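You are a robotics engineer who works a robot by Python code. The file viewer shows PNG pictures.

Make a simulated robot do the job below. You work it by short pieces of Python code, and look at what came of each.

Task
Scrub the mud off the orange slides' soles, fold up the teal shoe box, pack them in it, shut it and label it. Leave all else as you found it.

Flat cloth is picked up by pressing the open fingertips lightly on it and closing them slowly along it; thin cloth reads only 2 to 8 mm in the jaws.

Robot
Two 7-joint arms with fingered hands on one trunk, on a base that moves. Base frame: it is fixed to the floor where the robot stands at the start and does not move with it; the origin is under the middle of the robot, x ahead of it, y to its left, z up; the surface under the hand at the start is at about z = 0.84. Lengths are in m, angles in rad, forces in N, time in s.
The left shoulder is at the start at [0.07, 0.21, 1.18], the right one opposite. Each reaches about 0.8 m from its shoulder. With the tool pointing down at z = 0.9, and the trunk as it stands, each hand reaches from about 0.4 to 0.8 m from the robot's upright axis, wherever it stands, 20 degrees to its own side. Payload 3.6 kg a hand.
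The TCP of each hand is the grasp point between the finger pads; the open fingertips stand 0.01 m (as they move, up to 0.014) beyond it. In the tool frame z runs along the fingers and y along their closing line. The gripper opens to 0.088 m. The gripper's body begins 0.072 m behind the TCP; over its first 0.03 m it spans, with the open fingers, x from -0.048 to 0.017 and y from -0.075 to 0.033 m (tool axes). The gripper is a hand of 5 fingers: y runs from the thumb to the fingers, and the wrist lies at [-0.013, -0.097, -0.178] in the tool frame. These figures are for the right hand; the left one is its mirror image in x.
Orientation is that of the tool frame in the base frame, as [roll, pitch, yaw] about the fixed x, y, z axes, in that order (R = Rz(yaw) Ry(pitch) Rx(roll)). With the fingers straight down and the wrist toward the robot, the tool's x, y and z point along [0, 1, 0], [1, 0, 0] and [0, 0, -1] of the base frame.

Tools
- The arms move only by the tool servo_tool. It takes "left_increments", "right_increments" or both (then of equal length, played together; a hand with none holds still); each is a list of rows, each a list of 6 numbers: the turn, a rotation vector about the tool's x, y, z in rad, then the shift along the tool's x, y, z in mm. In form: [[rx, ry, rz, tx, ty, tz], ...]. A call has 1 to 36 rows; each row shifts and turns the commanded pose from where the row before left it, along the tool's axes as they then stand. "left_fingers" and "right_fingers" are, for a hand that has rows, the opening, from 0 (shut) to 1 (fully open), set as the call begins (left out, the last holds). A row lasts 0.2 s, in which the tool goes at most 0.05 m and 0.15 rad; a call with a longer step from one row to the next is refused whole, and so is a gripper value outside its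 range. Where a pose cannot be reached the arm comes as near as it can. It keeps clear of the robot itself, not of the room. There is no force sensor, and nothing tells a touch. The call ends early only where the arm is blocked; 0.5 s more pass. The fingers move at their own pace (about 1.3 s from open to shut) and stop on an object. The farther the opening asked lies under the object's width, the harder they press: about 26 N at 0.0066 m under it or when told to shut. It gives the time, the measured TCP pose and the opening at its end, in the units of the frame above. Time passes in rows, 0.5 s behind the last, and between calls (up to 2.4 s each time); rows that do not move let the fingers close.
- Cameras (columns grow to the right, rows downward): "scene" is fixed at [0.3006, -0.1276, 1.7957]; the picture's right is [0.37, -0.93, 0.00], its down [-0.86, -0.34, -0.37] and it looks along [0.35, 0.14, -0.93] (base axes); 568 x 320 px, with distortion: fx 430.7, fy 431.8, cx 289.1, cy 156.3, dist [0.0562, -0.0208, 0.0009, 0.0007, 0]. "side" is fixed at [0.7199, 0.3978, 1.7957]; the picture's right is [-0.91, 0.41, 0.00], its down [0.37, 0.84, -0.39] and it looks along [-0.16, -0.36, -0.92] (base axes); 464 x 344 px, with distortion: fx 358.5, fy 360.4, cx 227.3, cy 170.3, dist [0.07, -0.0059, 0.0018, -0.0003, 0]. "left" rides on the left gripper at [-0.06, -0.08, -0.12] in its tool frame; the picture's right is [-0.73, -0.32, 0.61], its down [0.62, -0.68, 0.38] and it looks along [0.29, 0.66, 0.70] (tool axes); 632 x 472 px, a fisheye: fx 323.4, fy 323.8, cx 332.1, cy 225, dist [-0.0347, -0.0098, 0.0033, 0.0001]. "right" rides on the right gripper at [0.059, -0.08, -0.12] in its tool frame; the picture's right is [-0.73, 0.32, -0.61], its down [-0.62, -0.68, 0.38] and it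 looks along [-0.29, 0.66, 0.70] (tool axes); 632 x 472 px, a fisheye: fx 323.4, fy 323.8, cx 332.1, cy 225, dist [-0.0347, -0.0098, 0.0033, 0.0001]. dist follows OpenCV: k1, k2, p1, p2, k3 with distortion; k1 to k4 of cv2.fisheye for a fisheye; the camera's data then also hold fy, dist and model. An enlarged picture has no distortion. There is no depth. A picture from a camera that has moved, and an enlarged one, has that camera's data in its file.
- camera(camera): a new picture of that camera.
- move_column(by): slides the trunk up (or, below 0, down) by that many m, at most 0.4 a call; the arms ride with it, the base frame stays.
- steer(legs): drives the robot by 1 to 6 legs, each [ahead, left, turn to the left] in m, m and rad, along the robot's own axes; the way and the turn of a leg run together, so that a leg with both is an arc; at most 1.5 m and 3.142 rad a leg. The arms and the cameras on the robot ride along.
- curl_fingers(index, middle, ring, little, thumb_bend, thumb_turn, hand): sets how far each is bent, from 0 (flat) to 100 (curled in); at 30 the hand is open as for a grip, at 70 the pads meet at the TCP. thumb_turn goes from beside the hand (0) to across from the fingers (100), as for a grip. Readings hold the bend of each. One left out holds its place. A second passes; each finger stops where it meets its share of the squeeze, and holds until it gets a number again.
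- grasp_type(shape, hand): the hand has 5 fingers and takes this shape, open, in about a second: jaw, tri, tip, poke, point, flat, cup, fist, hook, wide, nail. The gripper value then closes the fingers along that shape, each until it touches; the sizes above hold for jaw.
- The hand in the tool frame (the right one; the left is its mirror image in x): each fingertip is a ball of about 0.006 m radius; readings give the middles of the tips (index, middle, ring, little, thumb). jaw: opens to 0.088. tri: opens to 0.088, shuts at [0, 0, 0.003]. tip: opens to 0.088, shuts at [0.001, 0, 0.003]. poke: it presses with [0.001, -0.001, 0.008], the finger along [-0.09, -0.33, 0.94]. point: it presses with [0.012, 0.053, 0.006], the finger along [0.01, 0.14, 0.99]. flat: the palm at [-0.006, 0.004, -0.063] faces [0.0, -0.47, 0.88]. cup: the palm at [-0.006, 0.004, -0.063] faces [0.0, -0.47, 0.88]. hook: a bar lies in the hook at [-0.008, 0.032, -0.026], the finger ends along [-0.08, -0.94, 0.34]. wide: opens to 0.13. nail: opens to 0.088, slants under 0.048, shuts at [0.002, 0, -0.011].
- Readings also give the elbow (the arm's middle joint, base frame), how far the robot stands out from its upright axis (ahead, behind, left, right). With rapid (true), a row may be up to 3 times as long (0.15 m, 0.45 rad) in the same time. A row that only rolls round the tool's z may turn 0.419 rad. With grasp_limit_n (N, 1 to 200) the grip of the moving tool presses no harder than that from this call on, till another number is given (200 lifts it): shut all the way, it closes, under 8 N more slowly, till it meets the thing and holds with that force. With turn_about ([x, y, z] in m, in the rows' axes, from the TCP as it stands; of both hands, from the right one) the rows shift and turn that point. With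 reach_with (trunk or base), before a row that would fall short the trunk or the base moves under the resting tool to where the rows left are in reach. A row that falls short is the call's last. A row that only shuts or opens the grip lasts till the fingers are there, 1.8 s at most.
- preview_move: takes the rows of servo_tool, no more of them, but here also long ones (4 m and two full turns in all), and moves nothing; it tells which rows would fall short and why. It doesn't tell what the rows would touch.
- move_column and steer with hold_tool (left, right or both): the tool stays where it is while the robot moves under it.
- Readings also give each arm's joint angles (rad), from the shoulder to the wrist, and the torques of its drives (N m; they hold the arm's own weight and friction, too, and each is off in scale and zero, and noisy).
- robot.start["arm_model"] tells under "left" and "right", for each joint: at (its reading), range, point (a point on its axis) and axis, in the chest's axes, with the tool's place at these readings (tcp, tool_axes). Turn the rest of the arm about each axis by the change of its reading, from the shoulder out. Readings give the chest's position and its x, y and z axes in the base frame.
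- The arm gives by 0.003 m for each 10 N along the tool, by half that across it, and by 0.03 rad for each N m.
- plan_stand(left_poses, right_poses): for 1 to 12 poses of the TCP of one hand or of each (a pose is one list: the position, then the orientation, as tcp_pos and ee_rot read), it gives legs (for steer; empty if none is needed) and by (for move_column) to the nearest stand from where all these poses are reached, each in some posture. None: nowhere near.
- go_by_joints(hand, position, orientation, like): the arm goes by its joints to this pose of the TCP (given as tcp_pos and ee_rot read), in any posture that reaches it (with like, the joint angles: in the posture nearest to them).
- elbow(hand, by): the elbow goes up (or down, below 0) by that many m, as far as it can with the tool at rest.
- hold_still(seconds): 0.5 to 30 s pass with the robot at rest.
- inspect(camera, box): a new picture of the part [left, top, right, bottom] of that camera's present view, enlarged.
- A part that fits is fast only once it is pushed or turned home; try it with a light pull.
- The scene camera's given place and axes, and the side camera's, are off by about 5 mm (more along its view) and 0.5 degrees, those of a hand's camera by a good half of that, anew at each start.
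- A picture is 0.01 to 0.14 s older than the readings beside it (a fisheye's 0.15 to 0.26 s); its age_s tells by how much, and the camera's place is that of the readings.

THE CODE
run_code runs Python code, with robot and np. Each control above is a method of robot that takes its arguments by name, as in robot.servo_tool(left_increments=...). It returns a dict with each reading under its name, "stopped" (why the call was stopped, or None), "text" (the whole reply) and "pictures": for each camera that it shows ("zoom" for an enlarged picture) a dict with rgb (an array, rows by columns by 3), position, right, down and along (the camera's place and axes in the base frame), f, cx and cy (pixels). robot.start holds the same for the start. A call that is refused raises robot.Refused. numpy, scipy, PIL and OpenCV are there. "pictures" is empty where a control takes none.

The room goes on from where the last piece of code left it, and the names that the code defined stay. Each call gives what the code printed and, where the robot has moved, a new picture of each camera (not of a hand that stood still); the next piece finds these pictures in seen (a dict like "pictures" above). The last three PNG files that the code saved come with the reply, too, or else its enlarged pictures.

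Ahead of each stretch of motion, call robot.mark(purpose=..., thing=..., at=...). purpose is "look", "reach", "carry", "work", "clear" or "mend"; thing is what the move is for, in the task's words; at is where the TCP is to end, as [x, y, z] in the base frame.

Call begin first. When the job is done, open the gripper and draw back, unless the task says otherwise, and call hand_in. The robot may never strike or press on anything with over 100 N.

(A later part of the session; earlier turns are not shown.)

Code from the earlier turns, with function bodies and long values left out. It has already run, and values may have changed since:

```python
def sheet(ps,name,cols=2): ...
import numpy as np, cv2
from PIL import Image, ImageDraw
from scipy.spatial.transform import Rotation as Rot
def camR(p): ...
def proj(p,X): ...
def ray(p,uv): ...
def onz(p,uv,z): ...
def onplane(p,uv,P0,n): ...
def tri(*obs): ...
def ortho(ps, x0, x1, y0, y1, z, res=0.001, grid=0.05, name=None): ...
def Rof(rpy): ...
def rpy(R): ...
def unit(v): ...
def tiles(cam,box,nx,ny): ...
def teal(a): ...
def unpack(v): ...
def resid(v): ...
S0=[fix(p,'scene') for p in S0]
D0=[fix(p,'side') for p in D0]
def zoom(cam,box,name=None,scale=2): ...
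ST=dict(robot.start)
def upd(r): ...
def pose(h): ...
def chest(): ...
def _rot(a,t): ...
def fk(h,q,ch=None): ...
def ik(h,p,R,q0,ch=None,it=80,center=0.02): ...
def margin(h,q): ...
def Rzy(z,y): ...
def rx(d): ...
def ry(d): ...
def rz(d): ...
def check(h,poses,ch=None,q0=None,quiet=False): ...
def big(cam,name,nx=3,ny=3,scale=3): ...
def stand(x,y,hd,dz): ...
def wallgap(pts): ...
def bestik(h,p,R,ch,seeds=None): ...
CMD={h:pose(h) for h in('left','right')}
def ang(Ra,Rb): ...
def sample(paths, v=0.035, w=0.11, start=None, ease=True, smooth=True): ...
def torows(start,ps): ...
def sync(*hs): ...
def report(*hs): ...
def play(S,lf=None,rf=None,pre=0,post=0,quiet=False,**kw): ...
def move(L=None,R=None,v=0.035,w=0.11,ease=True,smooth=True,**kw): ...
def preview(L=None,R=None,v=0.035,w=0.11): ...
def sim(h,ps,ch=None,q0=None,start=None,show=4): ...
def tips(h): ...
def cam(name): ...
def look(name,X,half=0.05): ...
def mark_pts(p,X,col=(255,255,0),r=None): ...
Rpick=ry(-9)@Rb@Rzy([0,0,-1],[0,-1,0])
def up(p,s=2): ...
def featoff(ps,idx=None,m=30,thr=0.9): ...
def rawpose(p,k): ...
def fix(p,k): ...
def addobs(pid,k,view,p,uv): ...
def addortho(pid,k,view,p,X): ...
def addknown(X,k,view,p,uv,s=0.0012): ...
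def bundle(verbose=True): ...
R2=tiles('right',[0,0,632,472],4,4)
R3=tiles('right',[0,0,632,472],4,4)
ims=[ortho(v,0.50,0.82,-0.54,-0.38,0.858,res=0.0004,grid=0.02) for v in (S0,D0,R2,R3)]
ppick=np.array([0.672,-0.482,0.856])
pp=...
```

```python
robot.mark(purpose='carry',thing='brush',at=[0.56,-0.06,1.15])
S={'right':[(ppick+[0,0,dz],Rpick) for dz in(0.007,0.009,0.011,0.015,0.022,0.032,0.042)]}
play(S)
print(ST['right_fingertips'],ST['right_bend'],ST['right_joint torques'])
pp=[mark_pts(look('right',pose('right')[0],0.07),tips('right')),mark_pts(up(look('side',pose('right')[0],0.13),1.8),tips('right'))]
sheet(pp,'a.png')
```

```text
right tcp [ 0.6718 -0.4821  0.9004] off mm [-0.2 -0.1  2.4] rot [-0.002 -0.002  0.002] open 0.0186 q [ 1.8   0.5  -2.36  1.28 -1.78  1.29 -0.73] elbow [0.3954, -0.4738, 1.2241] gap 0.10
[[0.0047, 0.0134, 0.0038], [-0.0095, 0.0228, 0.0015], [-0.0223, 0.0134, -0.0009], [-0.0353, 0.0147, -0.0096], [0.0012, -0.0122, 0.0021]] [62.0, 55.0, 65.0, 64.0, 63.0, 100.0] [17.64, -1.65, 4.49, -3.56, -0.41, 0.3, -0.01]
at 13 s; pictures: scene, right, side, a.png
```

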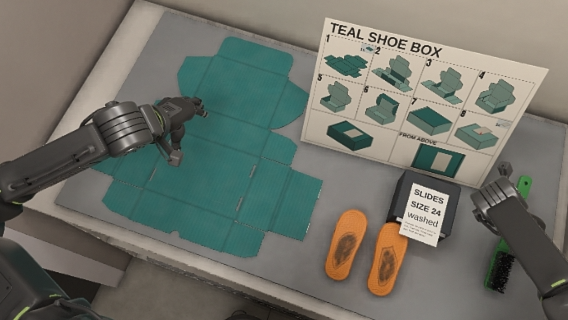

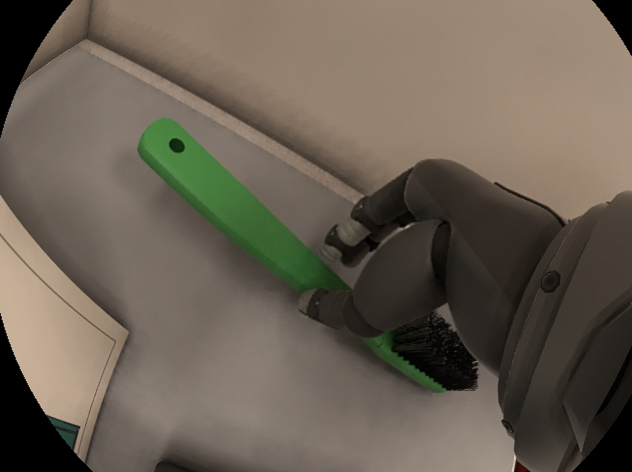

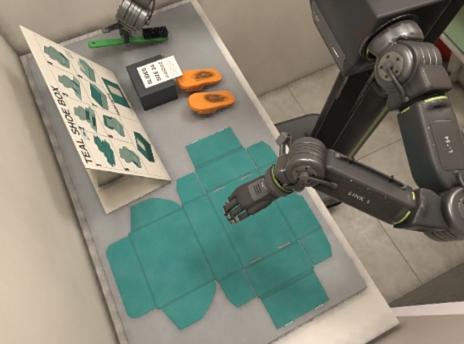

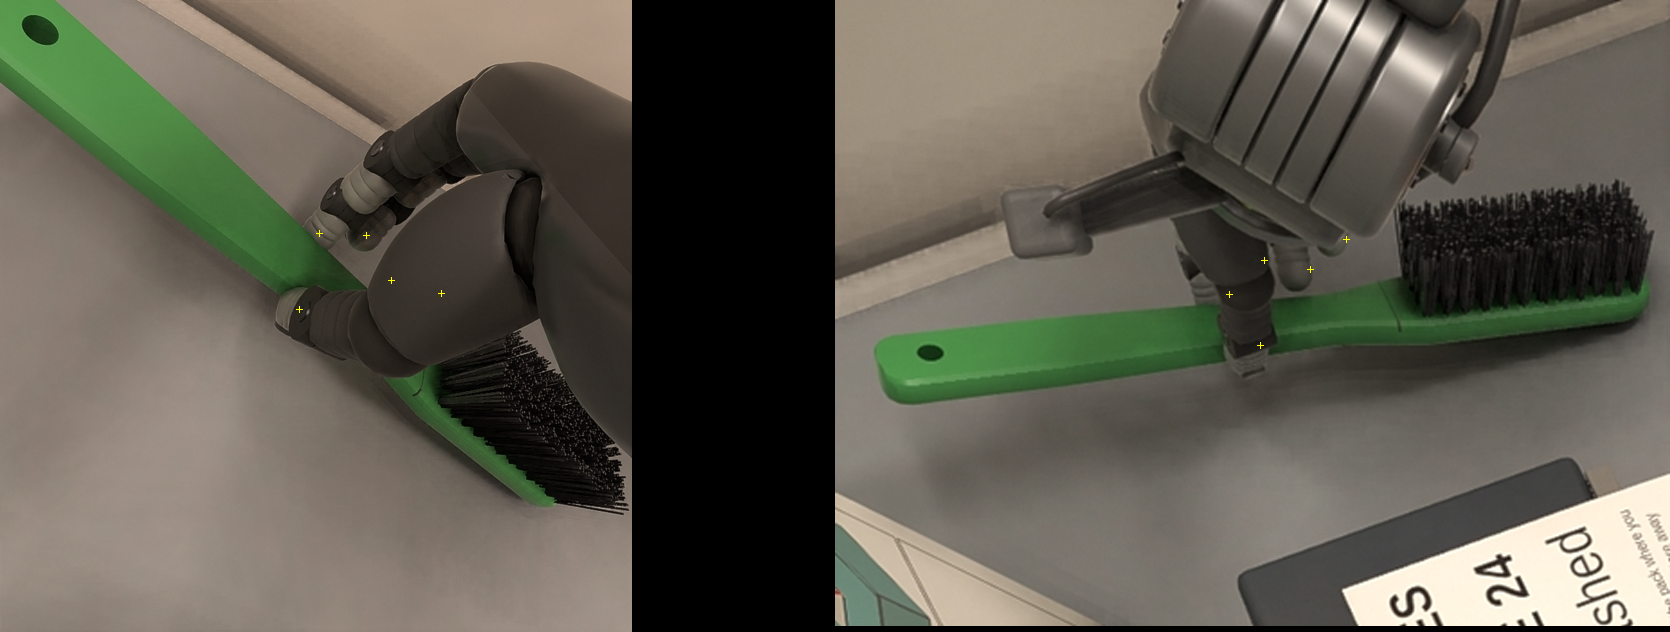

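```python
robot.mark(purpose='mend',thing='brush',at=[0.665,-0.4825,0.865])
move(R=[(ppick+[0,0,0.0075],Rpick)],v=0.014)
ppick=np.array([0.665,-0.4832,0.8635])
move(R=[(ppick,Rpick)],rf=0.42,pre=2,v=0.005)
print(ST['right_fingertips'],ST['right_bend'],ST['right_joint torques'])
move(R=[(ppick,Rpick)],rf=0.0,post=2)
print(ST['right_fingertips'],ST['right_bend'],ST['right_joint torques'])
pp=[mark_pts(look('right',pose('right')[0],0.07),tips('right')),mark_pts(up(look('side',pose('right')[0],0.06),1.8),tips('right'))]
sheet(pp,'a.png')
```

```text
right tcp [ 0.6716 -0.4831  0.8697] off mm [-0.4 -1.1  6.2] rot [-0.005  0.     0.005] open 0.0085 q [ 1.72  0.47 -2.37  1.22 -1.8   1.25 -0.71] elbow [0.4034, -0.4721, 1.2004] gap 0.11
right tcp [ 0.6659 -0.4834  0.8653] off mm [ 0.9 -0.2  1.8] rot [-0.002 -0.003  0.005] open 0.0374 q [ 1.73  0.49 -2.37  1.27 -1.81  1.25 -0.68] elbow [0.4007, -0.4747, 1.2002] gap 0.10
[[0.0049, 0.0256, 0.0036], [-0.0094, 0.0247, 0.0036], [-0.0223, 0.0254, -0.0002], [-0.0365, 0.027, -0.0095], [-0.0002, -0.0242, 0.0029]] [53.0, 53.0, 53.0, 53.0, 53.0, 100.0] [17.79, -0.23, 3.22, -2.23, -0.35, 0.42, 0.03]
right tcp [ 0.6654 -0.4825  0.8691] off mm [0.4 0.7 5.6] rot [ 0.001 -0.006  0.005] open 0.0124 q [ 1.73  0.5  -2.37  1.27 -1.81  1.25 -0.68] elbow [0.3968, -0.476, 1.2052] gap 0.10
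[[0.0037, 0.0079, 0.0029], [-0.0091, 0.0126, 0.0031], [-0.0229, 0.0134, 0.0003], [-0.0353, 0.0091, -0.0093], [0.0011, -0.0091, 0.0013]] [70.0, 64.0, 64.0, 69.0, 64.0, 100.0] [13.19, -0.84, 3.32, -1.63, 0.3, 0.12, -0.09]
at 18 s; pictures: scene, right, side, a.png
```

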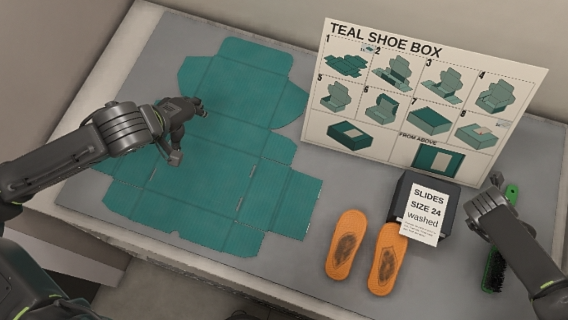

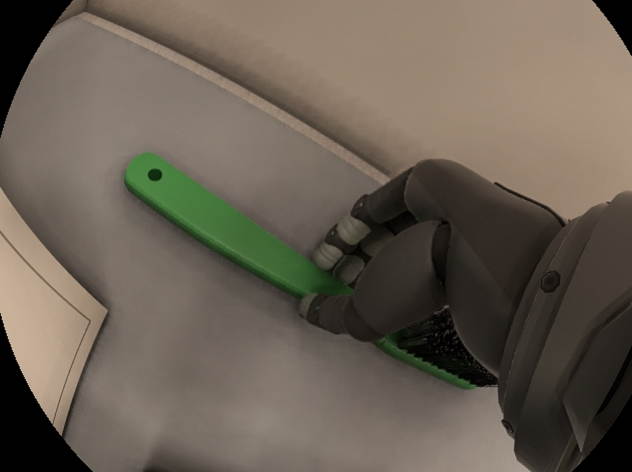

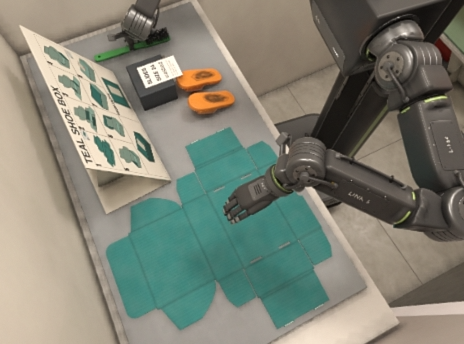

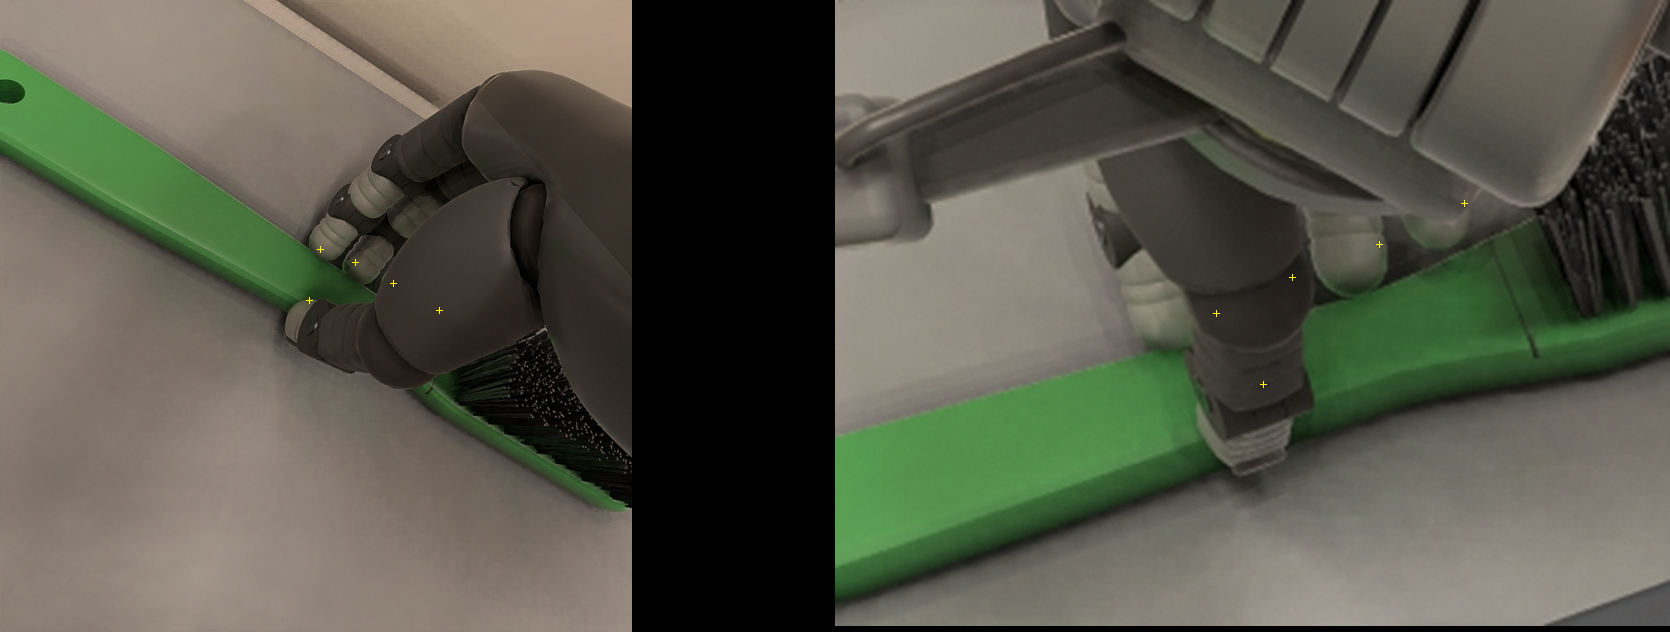

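```python
Rpick=rx(-2)@ry(-3)@rz(-5)@Rzy([0,0,-1],[0,-1,0])
print('thumb side z',(Rpick@[0,-0.02,0])[2])
move(R=[(ppick+[0,0,0.018],Rpick)],rf=0.45,pre=1,v=0.008)
r=upd(robot.grasp_type(shape='tri',hand='right')); print(ST['right_fingertips'],ST['right_bend']); report('right')
R4=tiles('right',[79,59,553,413],3,3)
ortho(R4,0.52,0.80,-0.54,-0.42,0.862,res=0.0004,grid=0.02,name='a.png');
```

```text
thumb side z -0.0006041618622253222
right tcp [ 0.6635 -0.4845  0.8844] off mm [-1.5 -1.3  2.9] rot [ 0.001 -0.005  0.004] open 0.0398 q [ 1.73  0.44 -2.35  1.16 -1.71  1.37 -0.8 ] elbow [0.4047, -0.4613, 1.2034] gap 0.12
[[0.0067, 0.0484, 0.0023], [-0.0071, 0.049, 0.0044], [-0.0211, -0.0056, -0.0418], [-0.0311, -0.0076, -0.0479], [-0.0001, -0.0491, 0.0008]] [31.0, 31.0, 92.0, 93.0, 33.0, 97.0]
right tcp [ 0.6636 -0.4843  0.8846] off mm [-1.4 -1.1  3.1] rot [ 0.001 -0.007  0.006] open 0.0858 q [ 1.73  0.44 -2.35  1.16 -1.71  1.37 -0.8 ] elbow [0.4047, -0.4613, 1.2034] gap 0.12
at 23 s; pictures: scene, right, side, a.png
```

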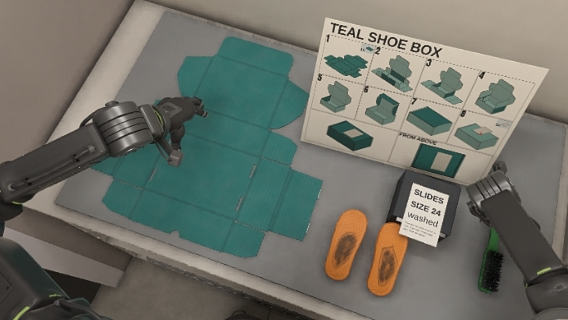

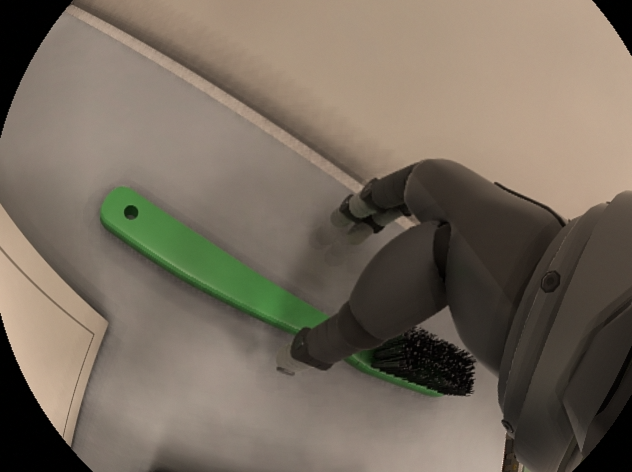

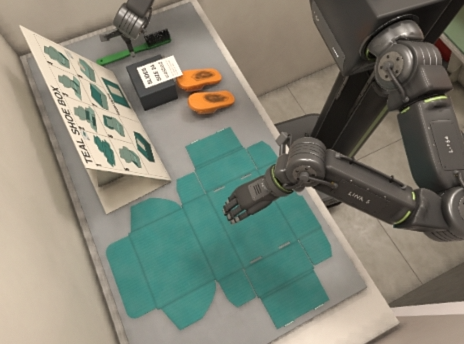

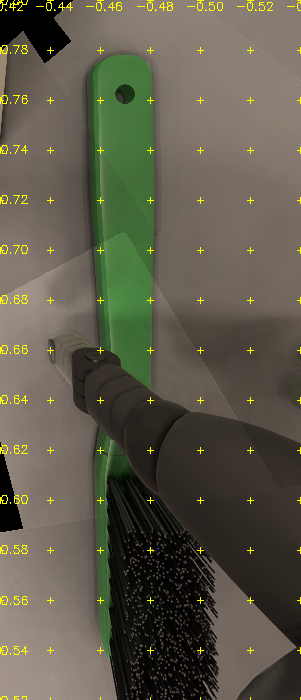

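```python
Rpick=rx(-1.5)@ry(-3)@rz(-0.5)@Rzy([0,0,-1],[0,-1,0])
ppick=np.array([0.662,-0.4705,0.8612])
move(R=[(ppick+[0,0,0.012],Rpick)],rf=0.36,v=0.006,post=1)
print(ST['right_fingertips'],ST['right_bend']); print(tips('right'))
pp=[mark_pts(look('right',pose('right')[0],0.05),tips('right')),mark_pts(up(look('side',pose('right')[0],0.05),1.8),tips('right'))]
sheet(pp,'a.png')
```

```text
right tcp [ 0.6624 -0.4708  0.8748] off mm [ 0.4 -0.3  1.6] rot [ 0.    -0.     0.004] open 0.0292 q [ 1.73  0.44 -2.36  1.22 -1.75  1.33 -0.8 ] elbow [0.4077, -0.4648, 1.2047] gap 0.11
[[0.0067, 0.0204, 0.0025], [-0.0072, 0.0196, 0.0023], [-0.0212, -0.0064, -0.0467], [-0.0309, -0.0071, -0.0526], [0.0003, -0.0196, 0.0016]] [57.0, 57.0, 95.0, 96.0, 57.0, 100.0]
[[ 0.6691 -0.4913  0.8732]
 [ 0.6552 -0.4904  0.8726]
 [ 0.6388 -0.4631  0.9201]
 [ 0.6288 -0.4623  0.9255]
 [ 0.6629 -0.4512  0.8727]]
at 24 s; pictures: scene, right, side, a.png
```

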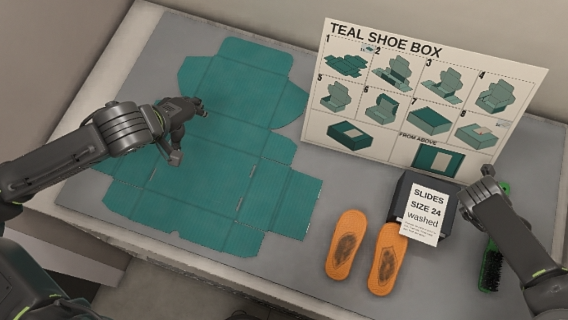

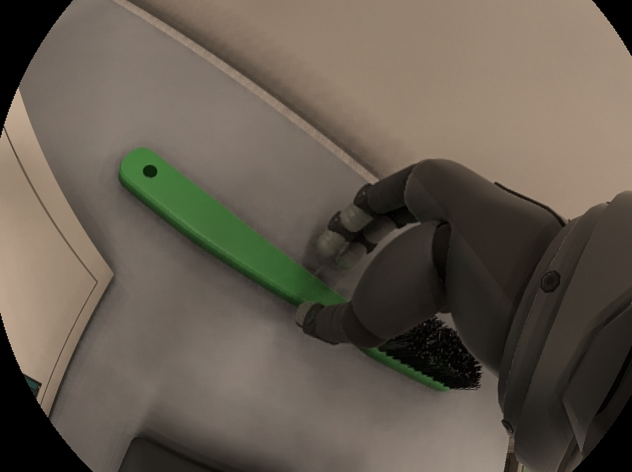

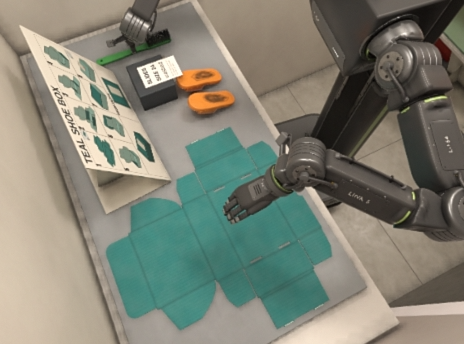

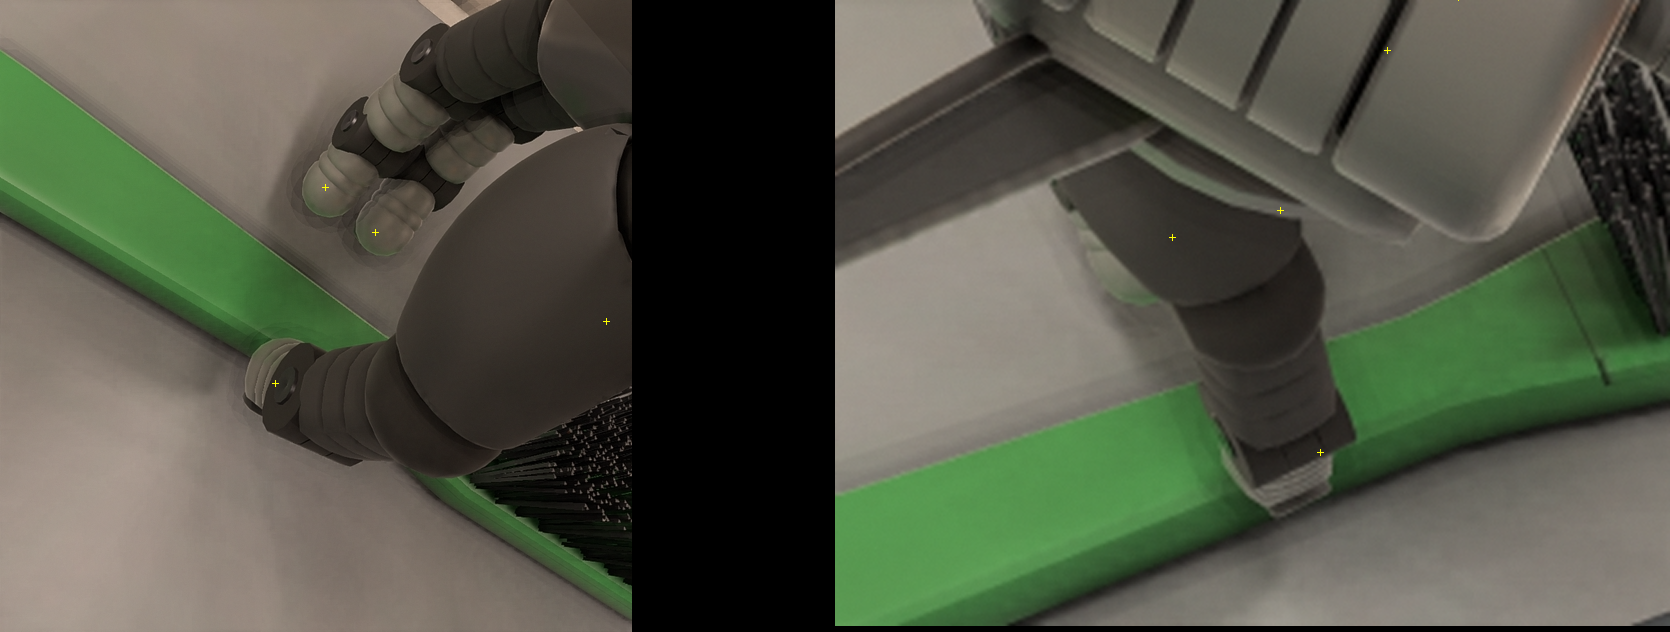

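```python
print(ST['right_joint torques'])
ppick=np.array([0.662,-0.470,0.8588])
move(R=[(ppick,Rpick)],v=0.005); print(ST['right_joint torques']); print(tips('right'))
pp=[mark_pts(look('right',pose('right')[0],0.04),tips('right')),mark_pts(up(look('side',pose('right')[0],0.04),1.8),tips('right'))]
sheet(pp,'a.png')
```

```text
[16.97, -0.79, 3.65, -2.93, -0.44, 0.26, 0.0]
right tcp [ 0.661  -0.4691  0.8628] off mm [-1.   0.9  4. ] rot [ 0.001 -0.004  0.004] open 0.0313 q [ 1.7   0.43 -2.36  1.2  -1.76  1.32 -0.79] elbow [0.4085, -0.457, 1.1942] gap 0.12
[15.5, -0.15, 3.13, -2.83, -0.23, 0.01, -0.05]
[[ 0.668  -0.4901  0.8596]
 [ 0.6526 -0.4897  0.8596]
 [ 0.6372 -0.4615  0.908 ]
 [ 0.6273 -0.4599  0.9118]
 [ 0.6611 -0.4472  0.8599]]
at 26 s; pictures: scene, right, side, a.png
```

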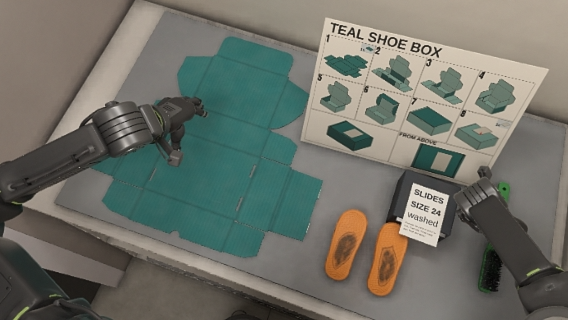

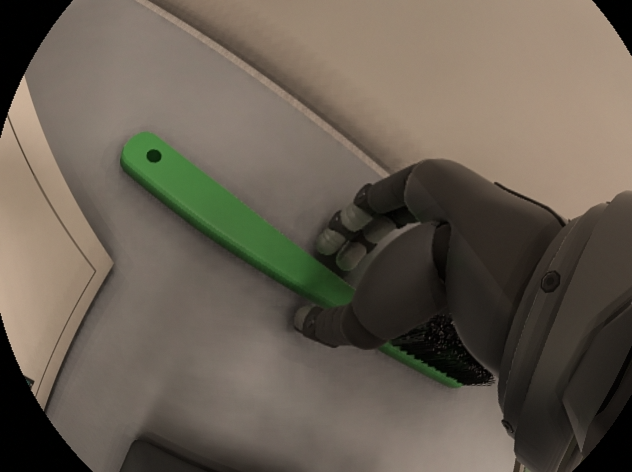

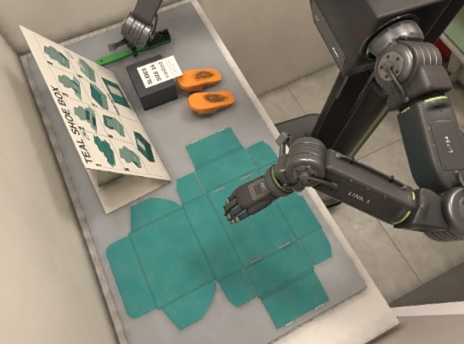

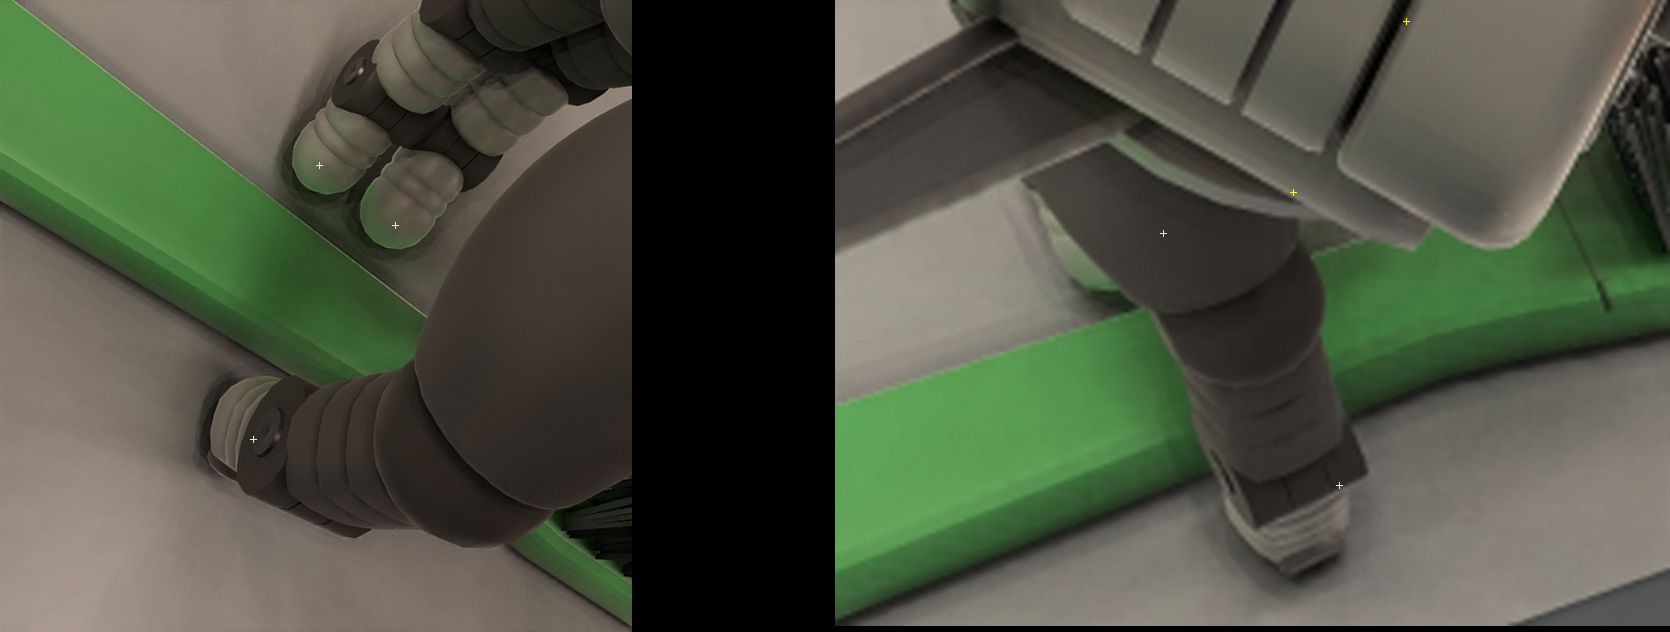

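```python
move(R=[(ppick,Rpick)],rf=0.0,post=1,grasp_limit_n=18); print(ST['right_fingertips'],ST['right_bend'],ST['right_joint torques'])
ft=np.array(ST['right_fingertips'])
if 0.014<ST['right_opening']<0.023 and abs(ft[0,1]-ft[1,1])<0.004:
    robot.mark(purpose='carry',thing='brush',at=[0.56,-0.06,1.15])
    play({'right':[(ppick+[0,0,dz],Rpick) for dz in(0.004,0.009,0.016,0.025,0.035)]}); print(ST['right_fingertips'],ST['right_bend'])
pp=[mark_pts(look('right',pose('right')[0],0.07),tips('right')),mark_pts(up(look('side',pose('right')[0],0.13),1.8),tips('right'))]
sheet(pp,'a.png')
```

```text
right tcp [ 0.6612 -0.4689  0.8626] off mm [-0.8  1.1  3.8] rot [ 0.002 -0.003  0.004] open 0.0118 q [ 1.7   0.43 -2.36  1.2  -1.76  1.32 -0.79] elbow [0.4085, -0.457, 1.1942] gap 0.12
[[0.0078, 0.0105, 0.0034], [-0.0077, 0.0116, 0.0042], [-0.0209, -0.007, -0.051], [-0.0304, -0.0074, -0.0558], [0.0004, -0.0164, 0.0025]] [66.0, 66.0, 99.0, 100.0, 61.0, 100.0] [15.57, -0.4, 3.25, -3.06, -0.21, 0.15, 0.02]
at 27 s; pictures: scene, right, side, a.png
```

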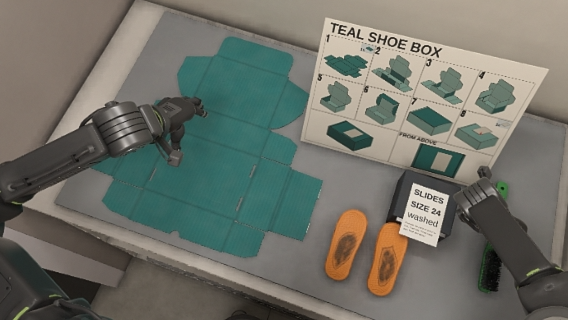

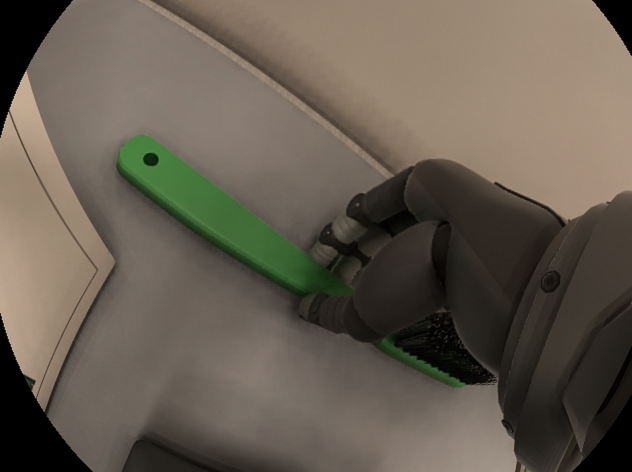

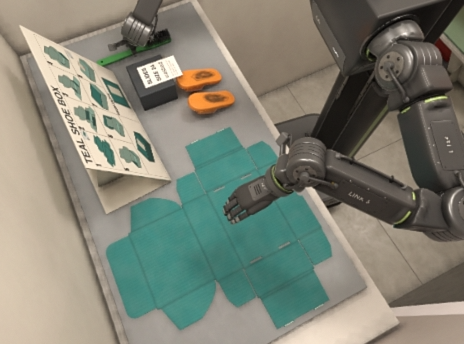

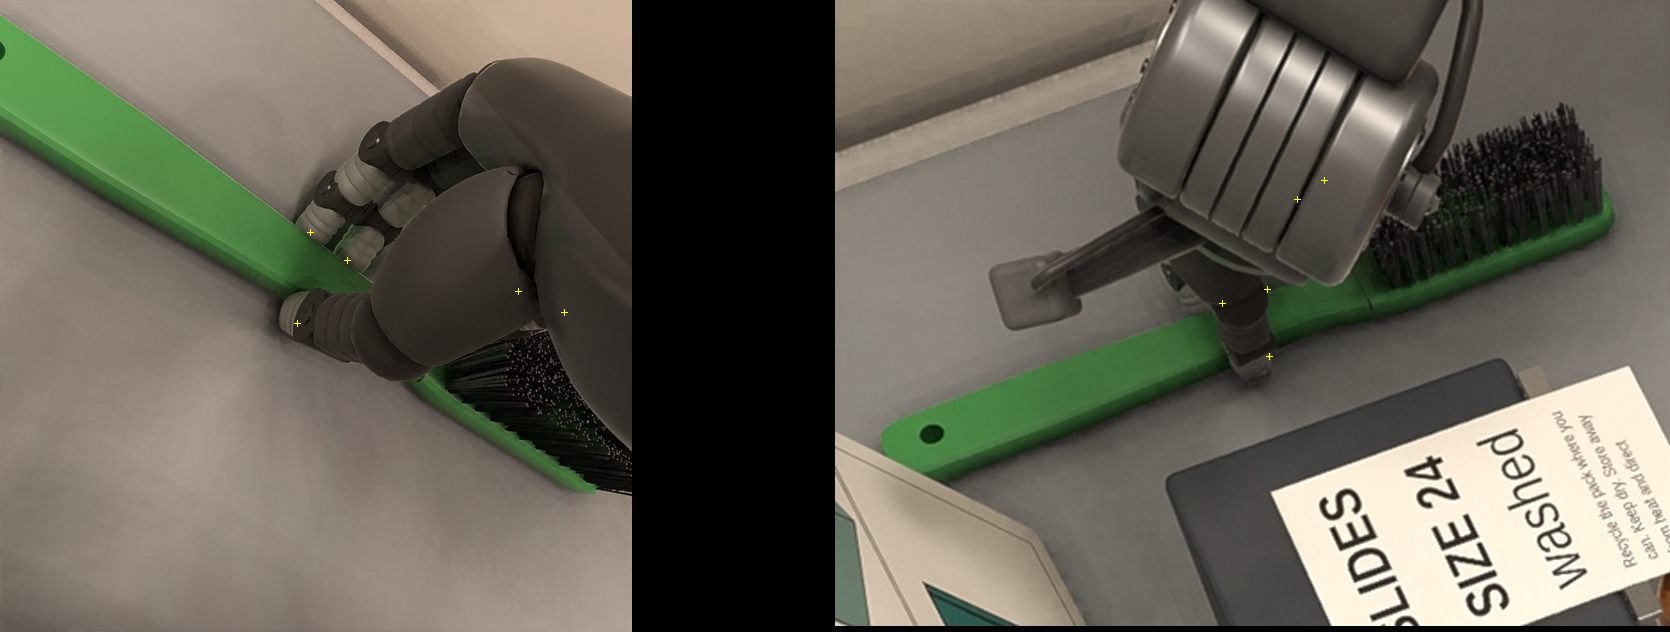

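```python
robot.mark(purpose='carry',thing='brush',at=[0.56,-0.06,1.15])
play({'right':[(ppick+[0,0,dz],Rpick) for dz in(0.004,0.009,0.016,0.025,0.035)]}); print(ST['right_fingertips'],ST['right_bend'])
pp=[mark_pts(look('right',pose('right')[0],0.07),tips('right')),mark_pts(up(look('side',pose('right')[0],0.13),1.8),tips('right'))]
sheet(pp,'a.png')
```

```text
right tcp [ 0.6609 -0.4692  0.8954] off mm [-1.1  0.8  1.6] rot [-0.002 -0.002  0.002] open 0.0117 q [ 1.78  0.46 -2.35  1.26 -1.74  1.37 -0.81] elbow [0.3993, -0.4643, 1.2182] gap 0.11
[[0.0078, 0.0105, 0.0034], [-0.0077, 0.0116, 0.0042], [-0.0211, -0.0042, -0.0548], [-0.031, -0.0052, -0.0588], [0.0004, -0.0164, 0.0025]] [66.0, 66.0, 100.0, 100.0, 61.0, 100.0]
at 29 s; pictures: scene, right, side, a.png
```

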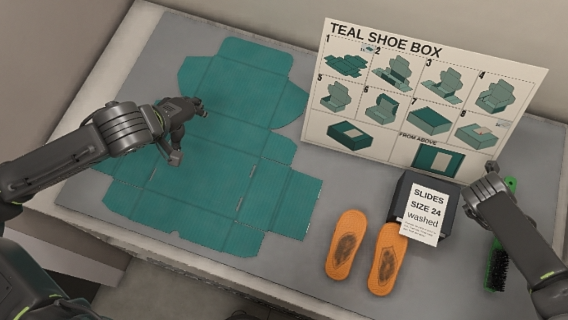

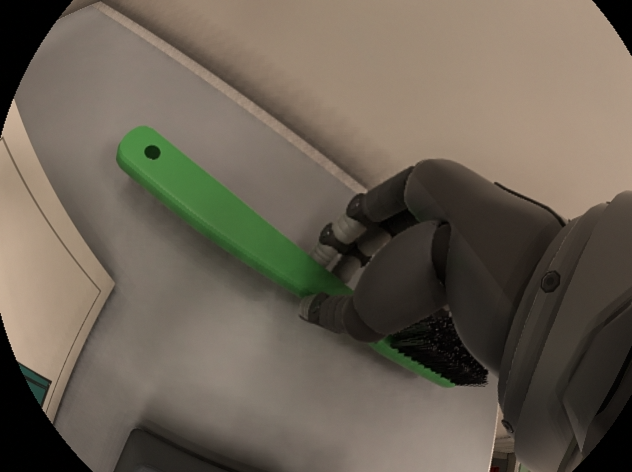

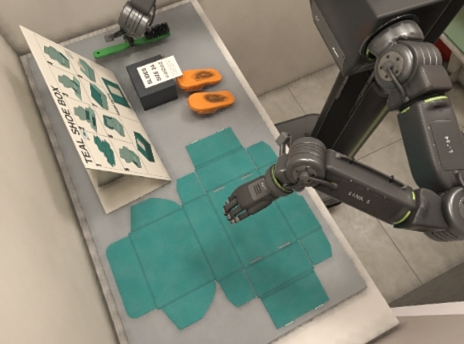

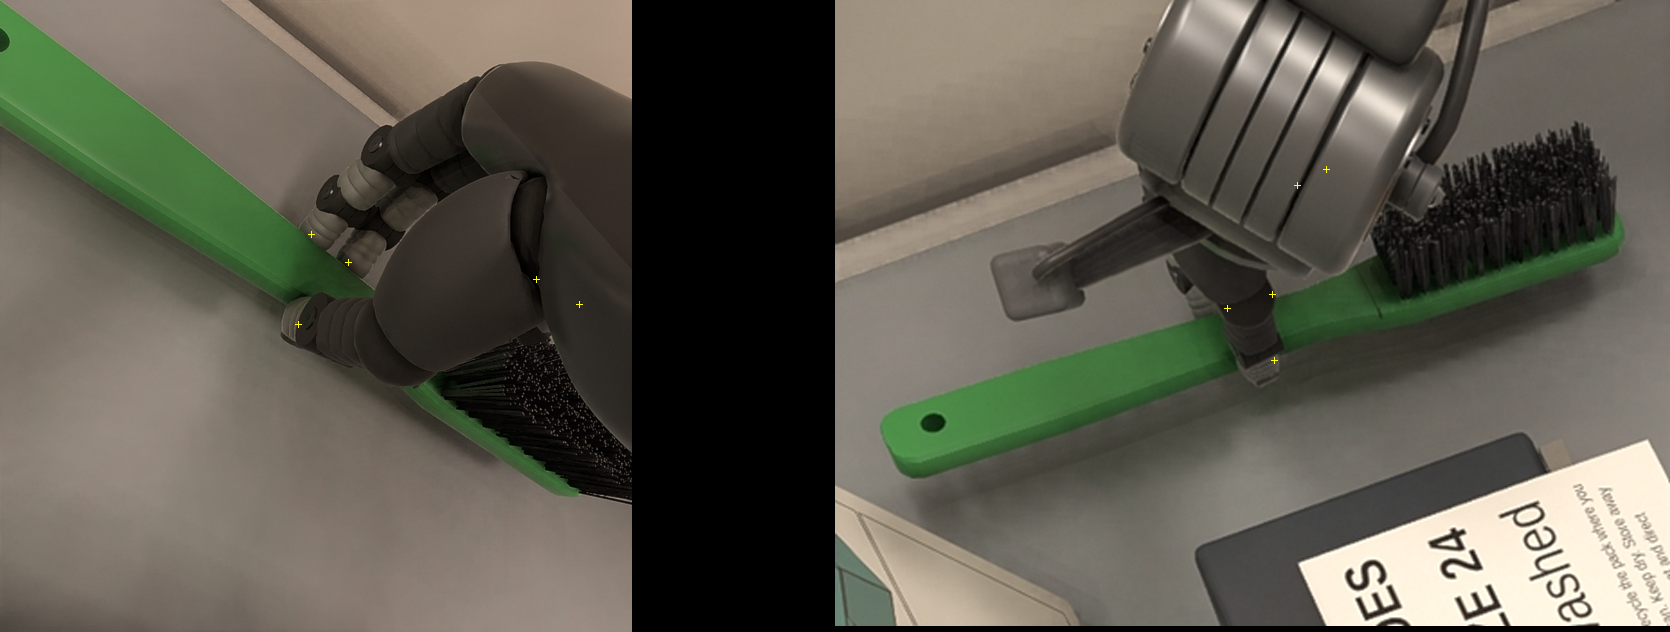

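```python
cp,cR=chest(); ch2=(cp+[0,0,0.12],cR)
Rh=rz(-6)
RhR=Rh@Rzy([0,1,0],[1,0,0]); RhL=Rh@Rzy([0,-1,0],[1,0,0]); ph=np.array([0.56,-0.07,1.14])
pR=[([0.60,-0.36,1.08],Rot.from_rotvec(0.3*Rot.from_matrix(RhR@Rpick.T).as_rotvec()).as_matrix()@Rpick),(ph,RhR)]
q=sim('right',pR,ch2,start=(CMD['right'][0]+[0,0,0.12],Rpick),show=3)
pL=[([0.57,0.14,1.11],Rot.from_rotvec(0.3*Rot.from_matrix(RhL@CMD['left'][1].T).as_rotvec()).as_matrix()@CMD['left'][1]),(ph+RhR@[-0.085,-0.0025,0.055],RhL)]
q=sim('left',pL,ch2,start=(CMD['left'][0]+[0,0,0.12],CMD['left'][1]),show=3)
```

```text
right [ 0.629 -0.422  1.048] e 0.000 0.00 m 0.13 g 0.06 [ 1.91  0.65 -2.29  1.69 -1.91  1.28 -0.63]
   right [ 0.601 -0.363  1.079] e 0.000 0.00 m 0.21 g 0.02 [ 1.91  0.84 -2.16  2.02 -2.13  1.21 -0.52]
   right [ 0.586 -0.301  1.099] e 0.000 0.00 m 0.31 g 0.01 [ 1.78  0.95 -2.    2.2  -2.38  1.09 -0.43]
   right [ 0.574 -0.238  1.117] e 0.000 0.00 m 0.18 g 0.00 [ 1.52  0.98 -1.78  2.29 -2.68  0.95 -0.38]
   right [ 0.565 -0.172  1.131] e 0.000 0.00 m 0.10 g 0.06 [ 0.53  0.71 -0.79  2.27 -2.77  0.92 -1.02]
   right [ 0.561 -0.104  1.139] e 0.000 0.00 m 0.27 g 0.14 [ 0.26  0.34 -0.57  2.14 -2.59  0.68 -1.61]
   right [ 0.56 -0.07  1.14] e 0.000 0.00 m 0.44 g 0.13 [ 0.27  0.28 -0.63  2.02 -2.42  0.49 -1.82]
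right worst err 0.000 0.00 margin 0.07 gap 0.00
   left [0.571 0.162 1.123] e 0.000 0.00 m 0.36 g 0.07 [ 0.33  1.49 -0.32  2.15  1.31 -0.96  0.76]
   left [0.569 0.127 1.104] e 0.000 0.00 m 0.41 g 0.07 [ 0.22  1.5  -0.36  2.1   1.53 -0.65  0.71]
   left [0.567 0.087 1.087] e 0.000 0.00 m 0.47 g 0.08 [ 0.11  1.37 -0.36  2.04  1.81 -0.47  0.51]
   left [0.566 0.042 1.071] e 0.000 0.00 m 0.55 g 0.11 [ 0.01  1.07 -0.27  1.96  1.99 -0.49  0.29]
   left [ 0.564 -0.007  1.057] e 0.000 0.00 m 0.66 g 0.13 [-0.04  0.68 -0.19  1.85  2.07 -0.62  0.14]
   left [ 0.563 -0.015  1.055] e 0.000 0.00 m 0.68 g 0.12 [-0.04  0.61 -0.17  1.83  2.06 -0.65  0.13]
left worst err 0.000 0.00 margin 0.19 gap 0.07
at 29 s; pictures: none, as the robot has not moved
```

```python
def mid(Ra,Rb_,f): return Rot.from_rotvec(f*Rot.from_matrix(Rb_@Ra.T).as_rotvec()).as_matrix()@Ra
ph=np.array([0.60,-0.05,1.13])
robot.mark(purpose='carry',thing='brush',at=ph.tolist())
z0=ST['chest position'][2]
r=upd(robot.move_column(by=0.12)); 
for h in CMD: CMD[h]=(CMD[h][0]+[0,0,0.12],CMD[h][1])
report(); print(ST['chest position'])
pR=[([0.655,-0.36,1.07],mid(Rpick,RhR,0.3)),([0.64,-0.21,1.11],mid(Rpick,RhR,0.62)),(ph,RhR)]
q=sim('right',pR,show=3)
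RL0=CMD['left'][1]
pL=[([0.58,0.18,1.12],mid(RL0,RhL,0.3)),([0.59,0.13,1.09],mid(RL0,RhL,0.62)),(ph+RhR@[-0.085,-0.0025,0.055],RhL)]
preview(L=pL,R=pR);
```

```text
left tcp [0.5724 0.1893 1.1405] off mm [-0.4  0.8 -0.2] rot [0. 0. 0.] open 0.0874 q [ 0.41  1.4  -0.25  2.21  1.12 -1.3   0.71] elbow [0.2535, 0.3923, 1.2566] gap 0.08
right tcp [ 0.6621 -0.4686  1.0147] off mm [0.1 1.4 0.9] rot [-0.002 -0.001  0.002] open 0.0117 q [ 1.78  0.45 -2.36  1.25 -1.73  1.36 -0.81] elbow [0.4032, -0.4649, 1.338] gap 0.11
[0.0884, -0.1035, 1.3002]
   right [ 0.66  -0.424  1.041] e 0.000 0.00 m 0.15 g 0.08 [ 1.84  0.6  -2.25  1.54 -1.89  1.26 -0.71]
   right [ 0.655 -0.363  1.069] e 0.000 0.00 m 0.27 g 0.05 [ 1.82  0.74 -2.1   1.79 -2.09  1.14 -0.62]
   right [ 0.649 -0.291  1.092] e 0.000 0.00 m 0.41 g 0.03 [ 1.72  0.8  -1.95  1.95 -2.32  1.01 -0.51]
   right [ 0.641 -0.215  1.109] e 0.000 0.00 m 0.24 g 0.04 [ 1.52  0.8  -1.77  2.02 -2.62  0.87 -0.41]
   right [ 0.628 -0.146  1.12 ] e 0.000 0.00 m 0.09 g 0.08 [ 0.73  0.61 -0.95  2.02 -2.77  0.82 -0.98]
   right [ 0.61  -0.081  1.128] e 0.000 0.00 m 0.27 g 0.14 [ 0.41  0.29 -0.67  1.92 -2.59  0.58 -1.59]
   right [ 0.6  -0.05  1.13] e 0.000 0.00 m 0.45 g 0.13 [ 0.41  0.25 -0.72  1.84 -2.41  0.4  -1.8 ]
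right worst err 0.000 0.00 margin 0.08 gap 0.03
20 rows; every row is in reach
at 31 s; pictures: scene, right, left, side
```

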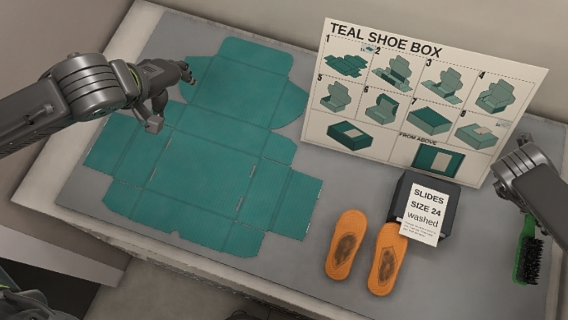

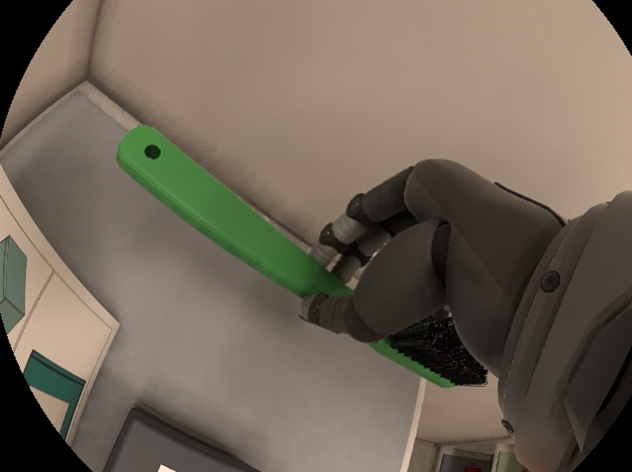

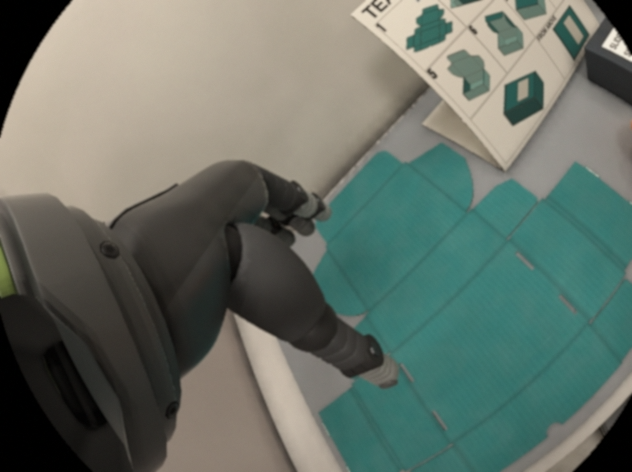

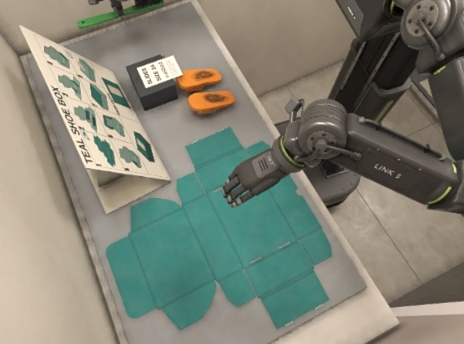

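```python
L2=tiles('left',[0,0,632,472],4,4); SC2=tiles('scene',[0,0,568,320],4,4); SD2=tiles('side',[0,0,464,344],4,4); ST2=dict(ST)
move(L=pL,R=pR,lf=0.6)
X=ph+RhR@[-0.085,0,0.004]
pp=[look('left',X,0.08),look('right',X,0.08),up(look('side',X,0.14),1.4),up(look('scene',X,0.14),1.2)]
sheet(pp,'a.png'); print([p['rgb'].shape for p in pp])
```

```text
left tcp [0.6011 0.0045 1.0458] off mm [-2.2 -0.5  0.8] rot [ 0.001  0.001 -0.004] open 0.0551 q [ 0.14  0.78 -0.4   1.66  2.45 -0.59 -0.14] elbow [0.2512, 0.3, 1.0783] gap 0.12
right tcp [ 0.599  -0.0501  1.1316] off mm [-1.  -0.1  1.6] rot [-0.     0.001  0.004] open 0.0119 q [ 0.58  0.41 -0.96  1.85 -2.84  0.28 -1.16] elbow [0.2946, -0.4375, 1.0662] gap 0.14
[(632, 632, 3), (632, 632, 3), (487, 650, 3), (383, 682, 3)]
at 36 s; pictures: scene, right, left, side, a.png
```

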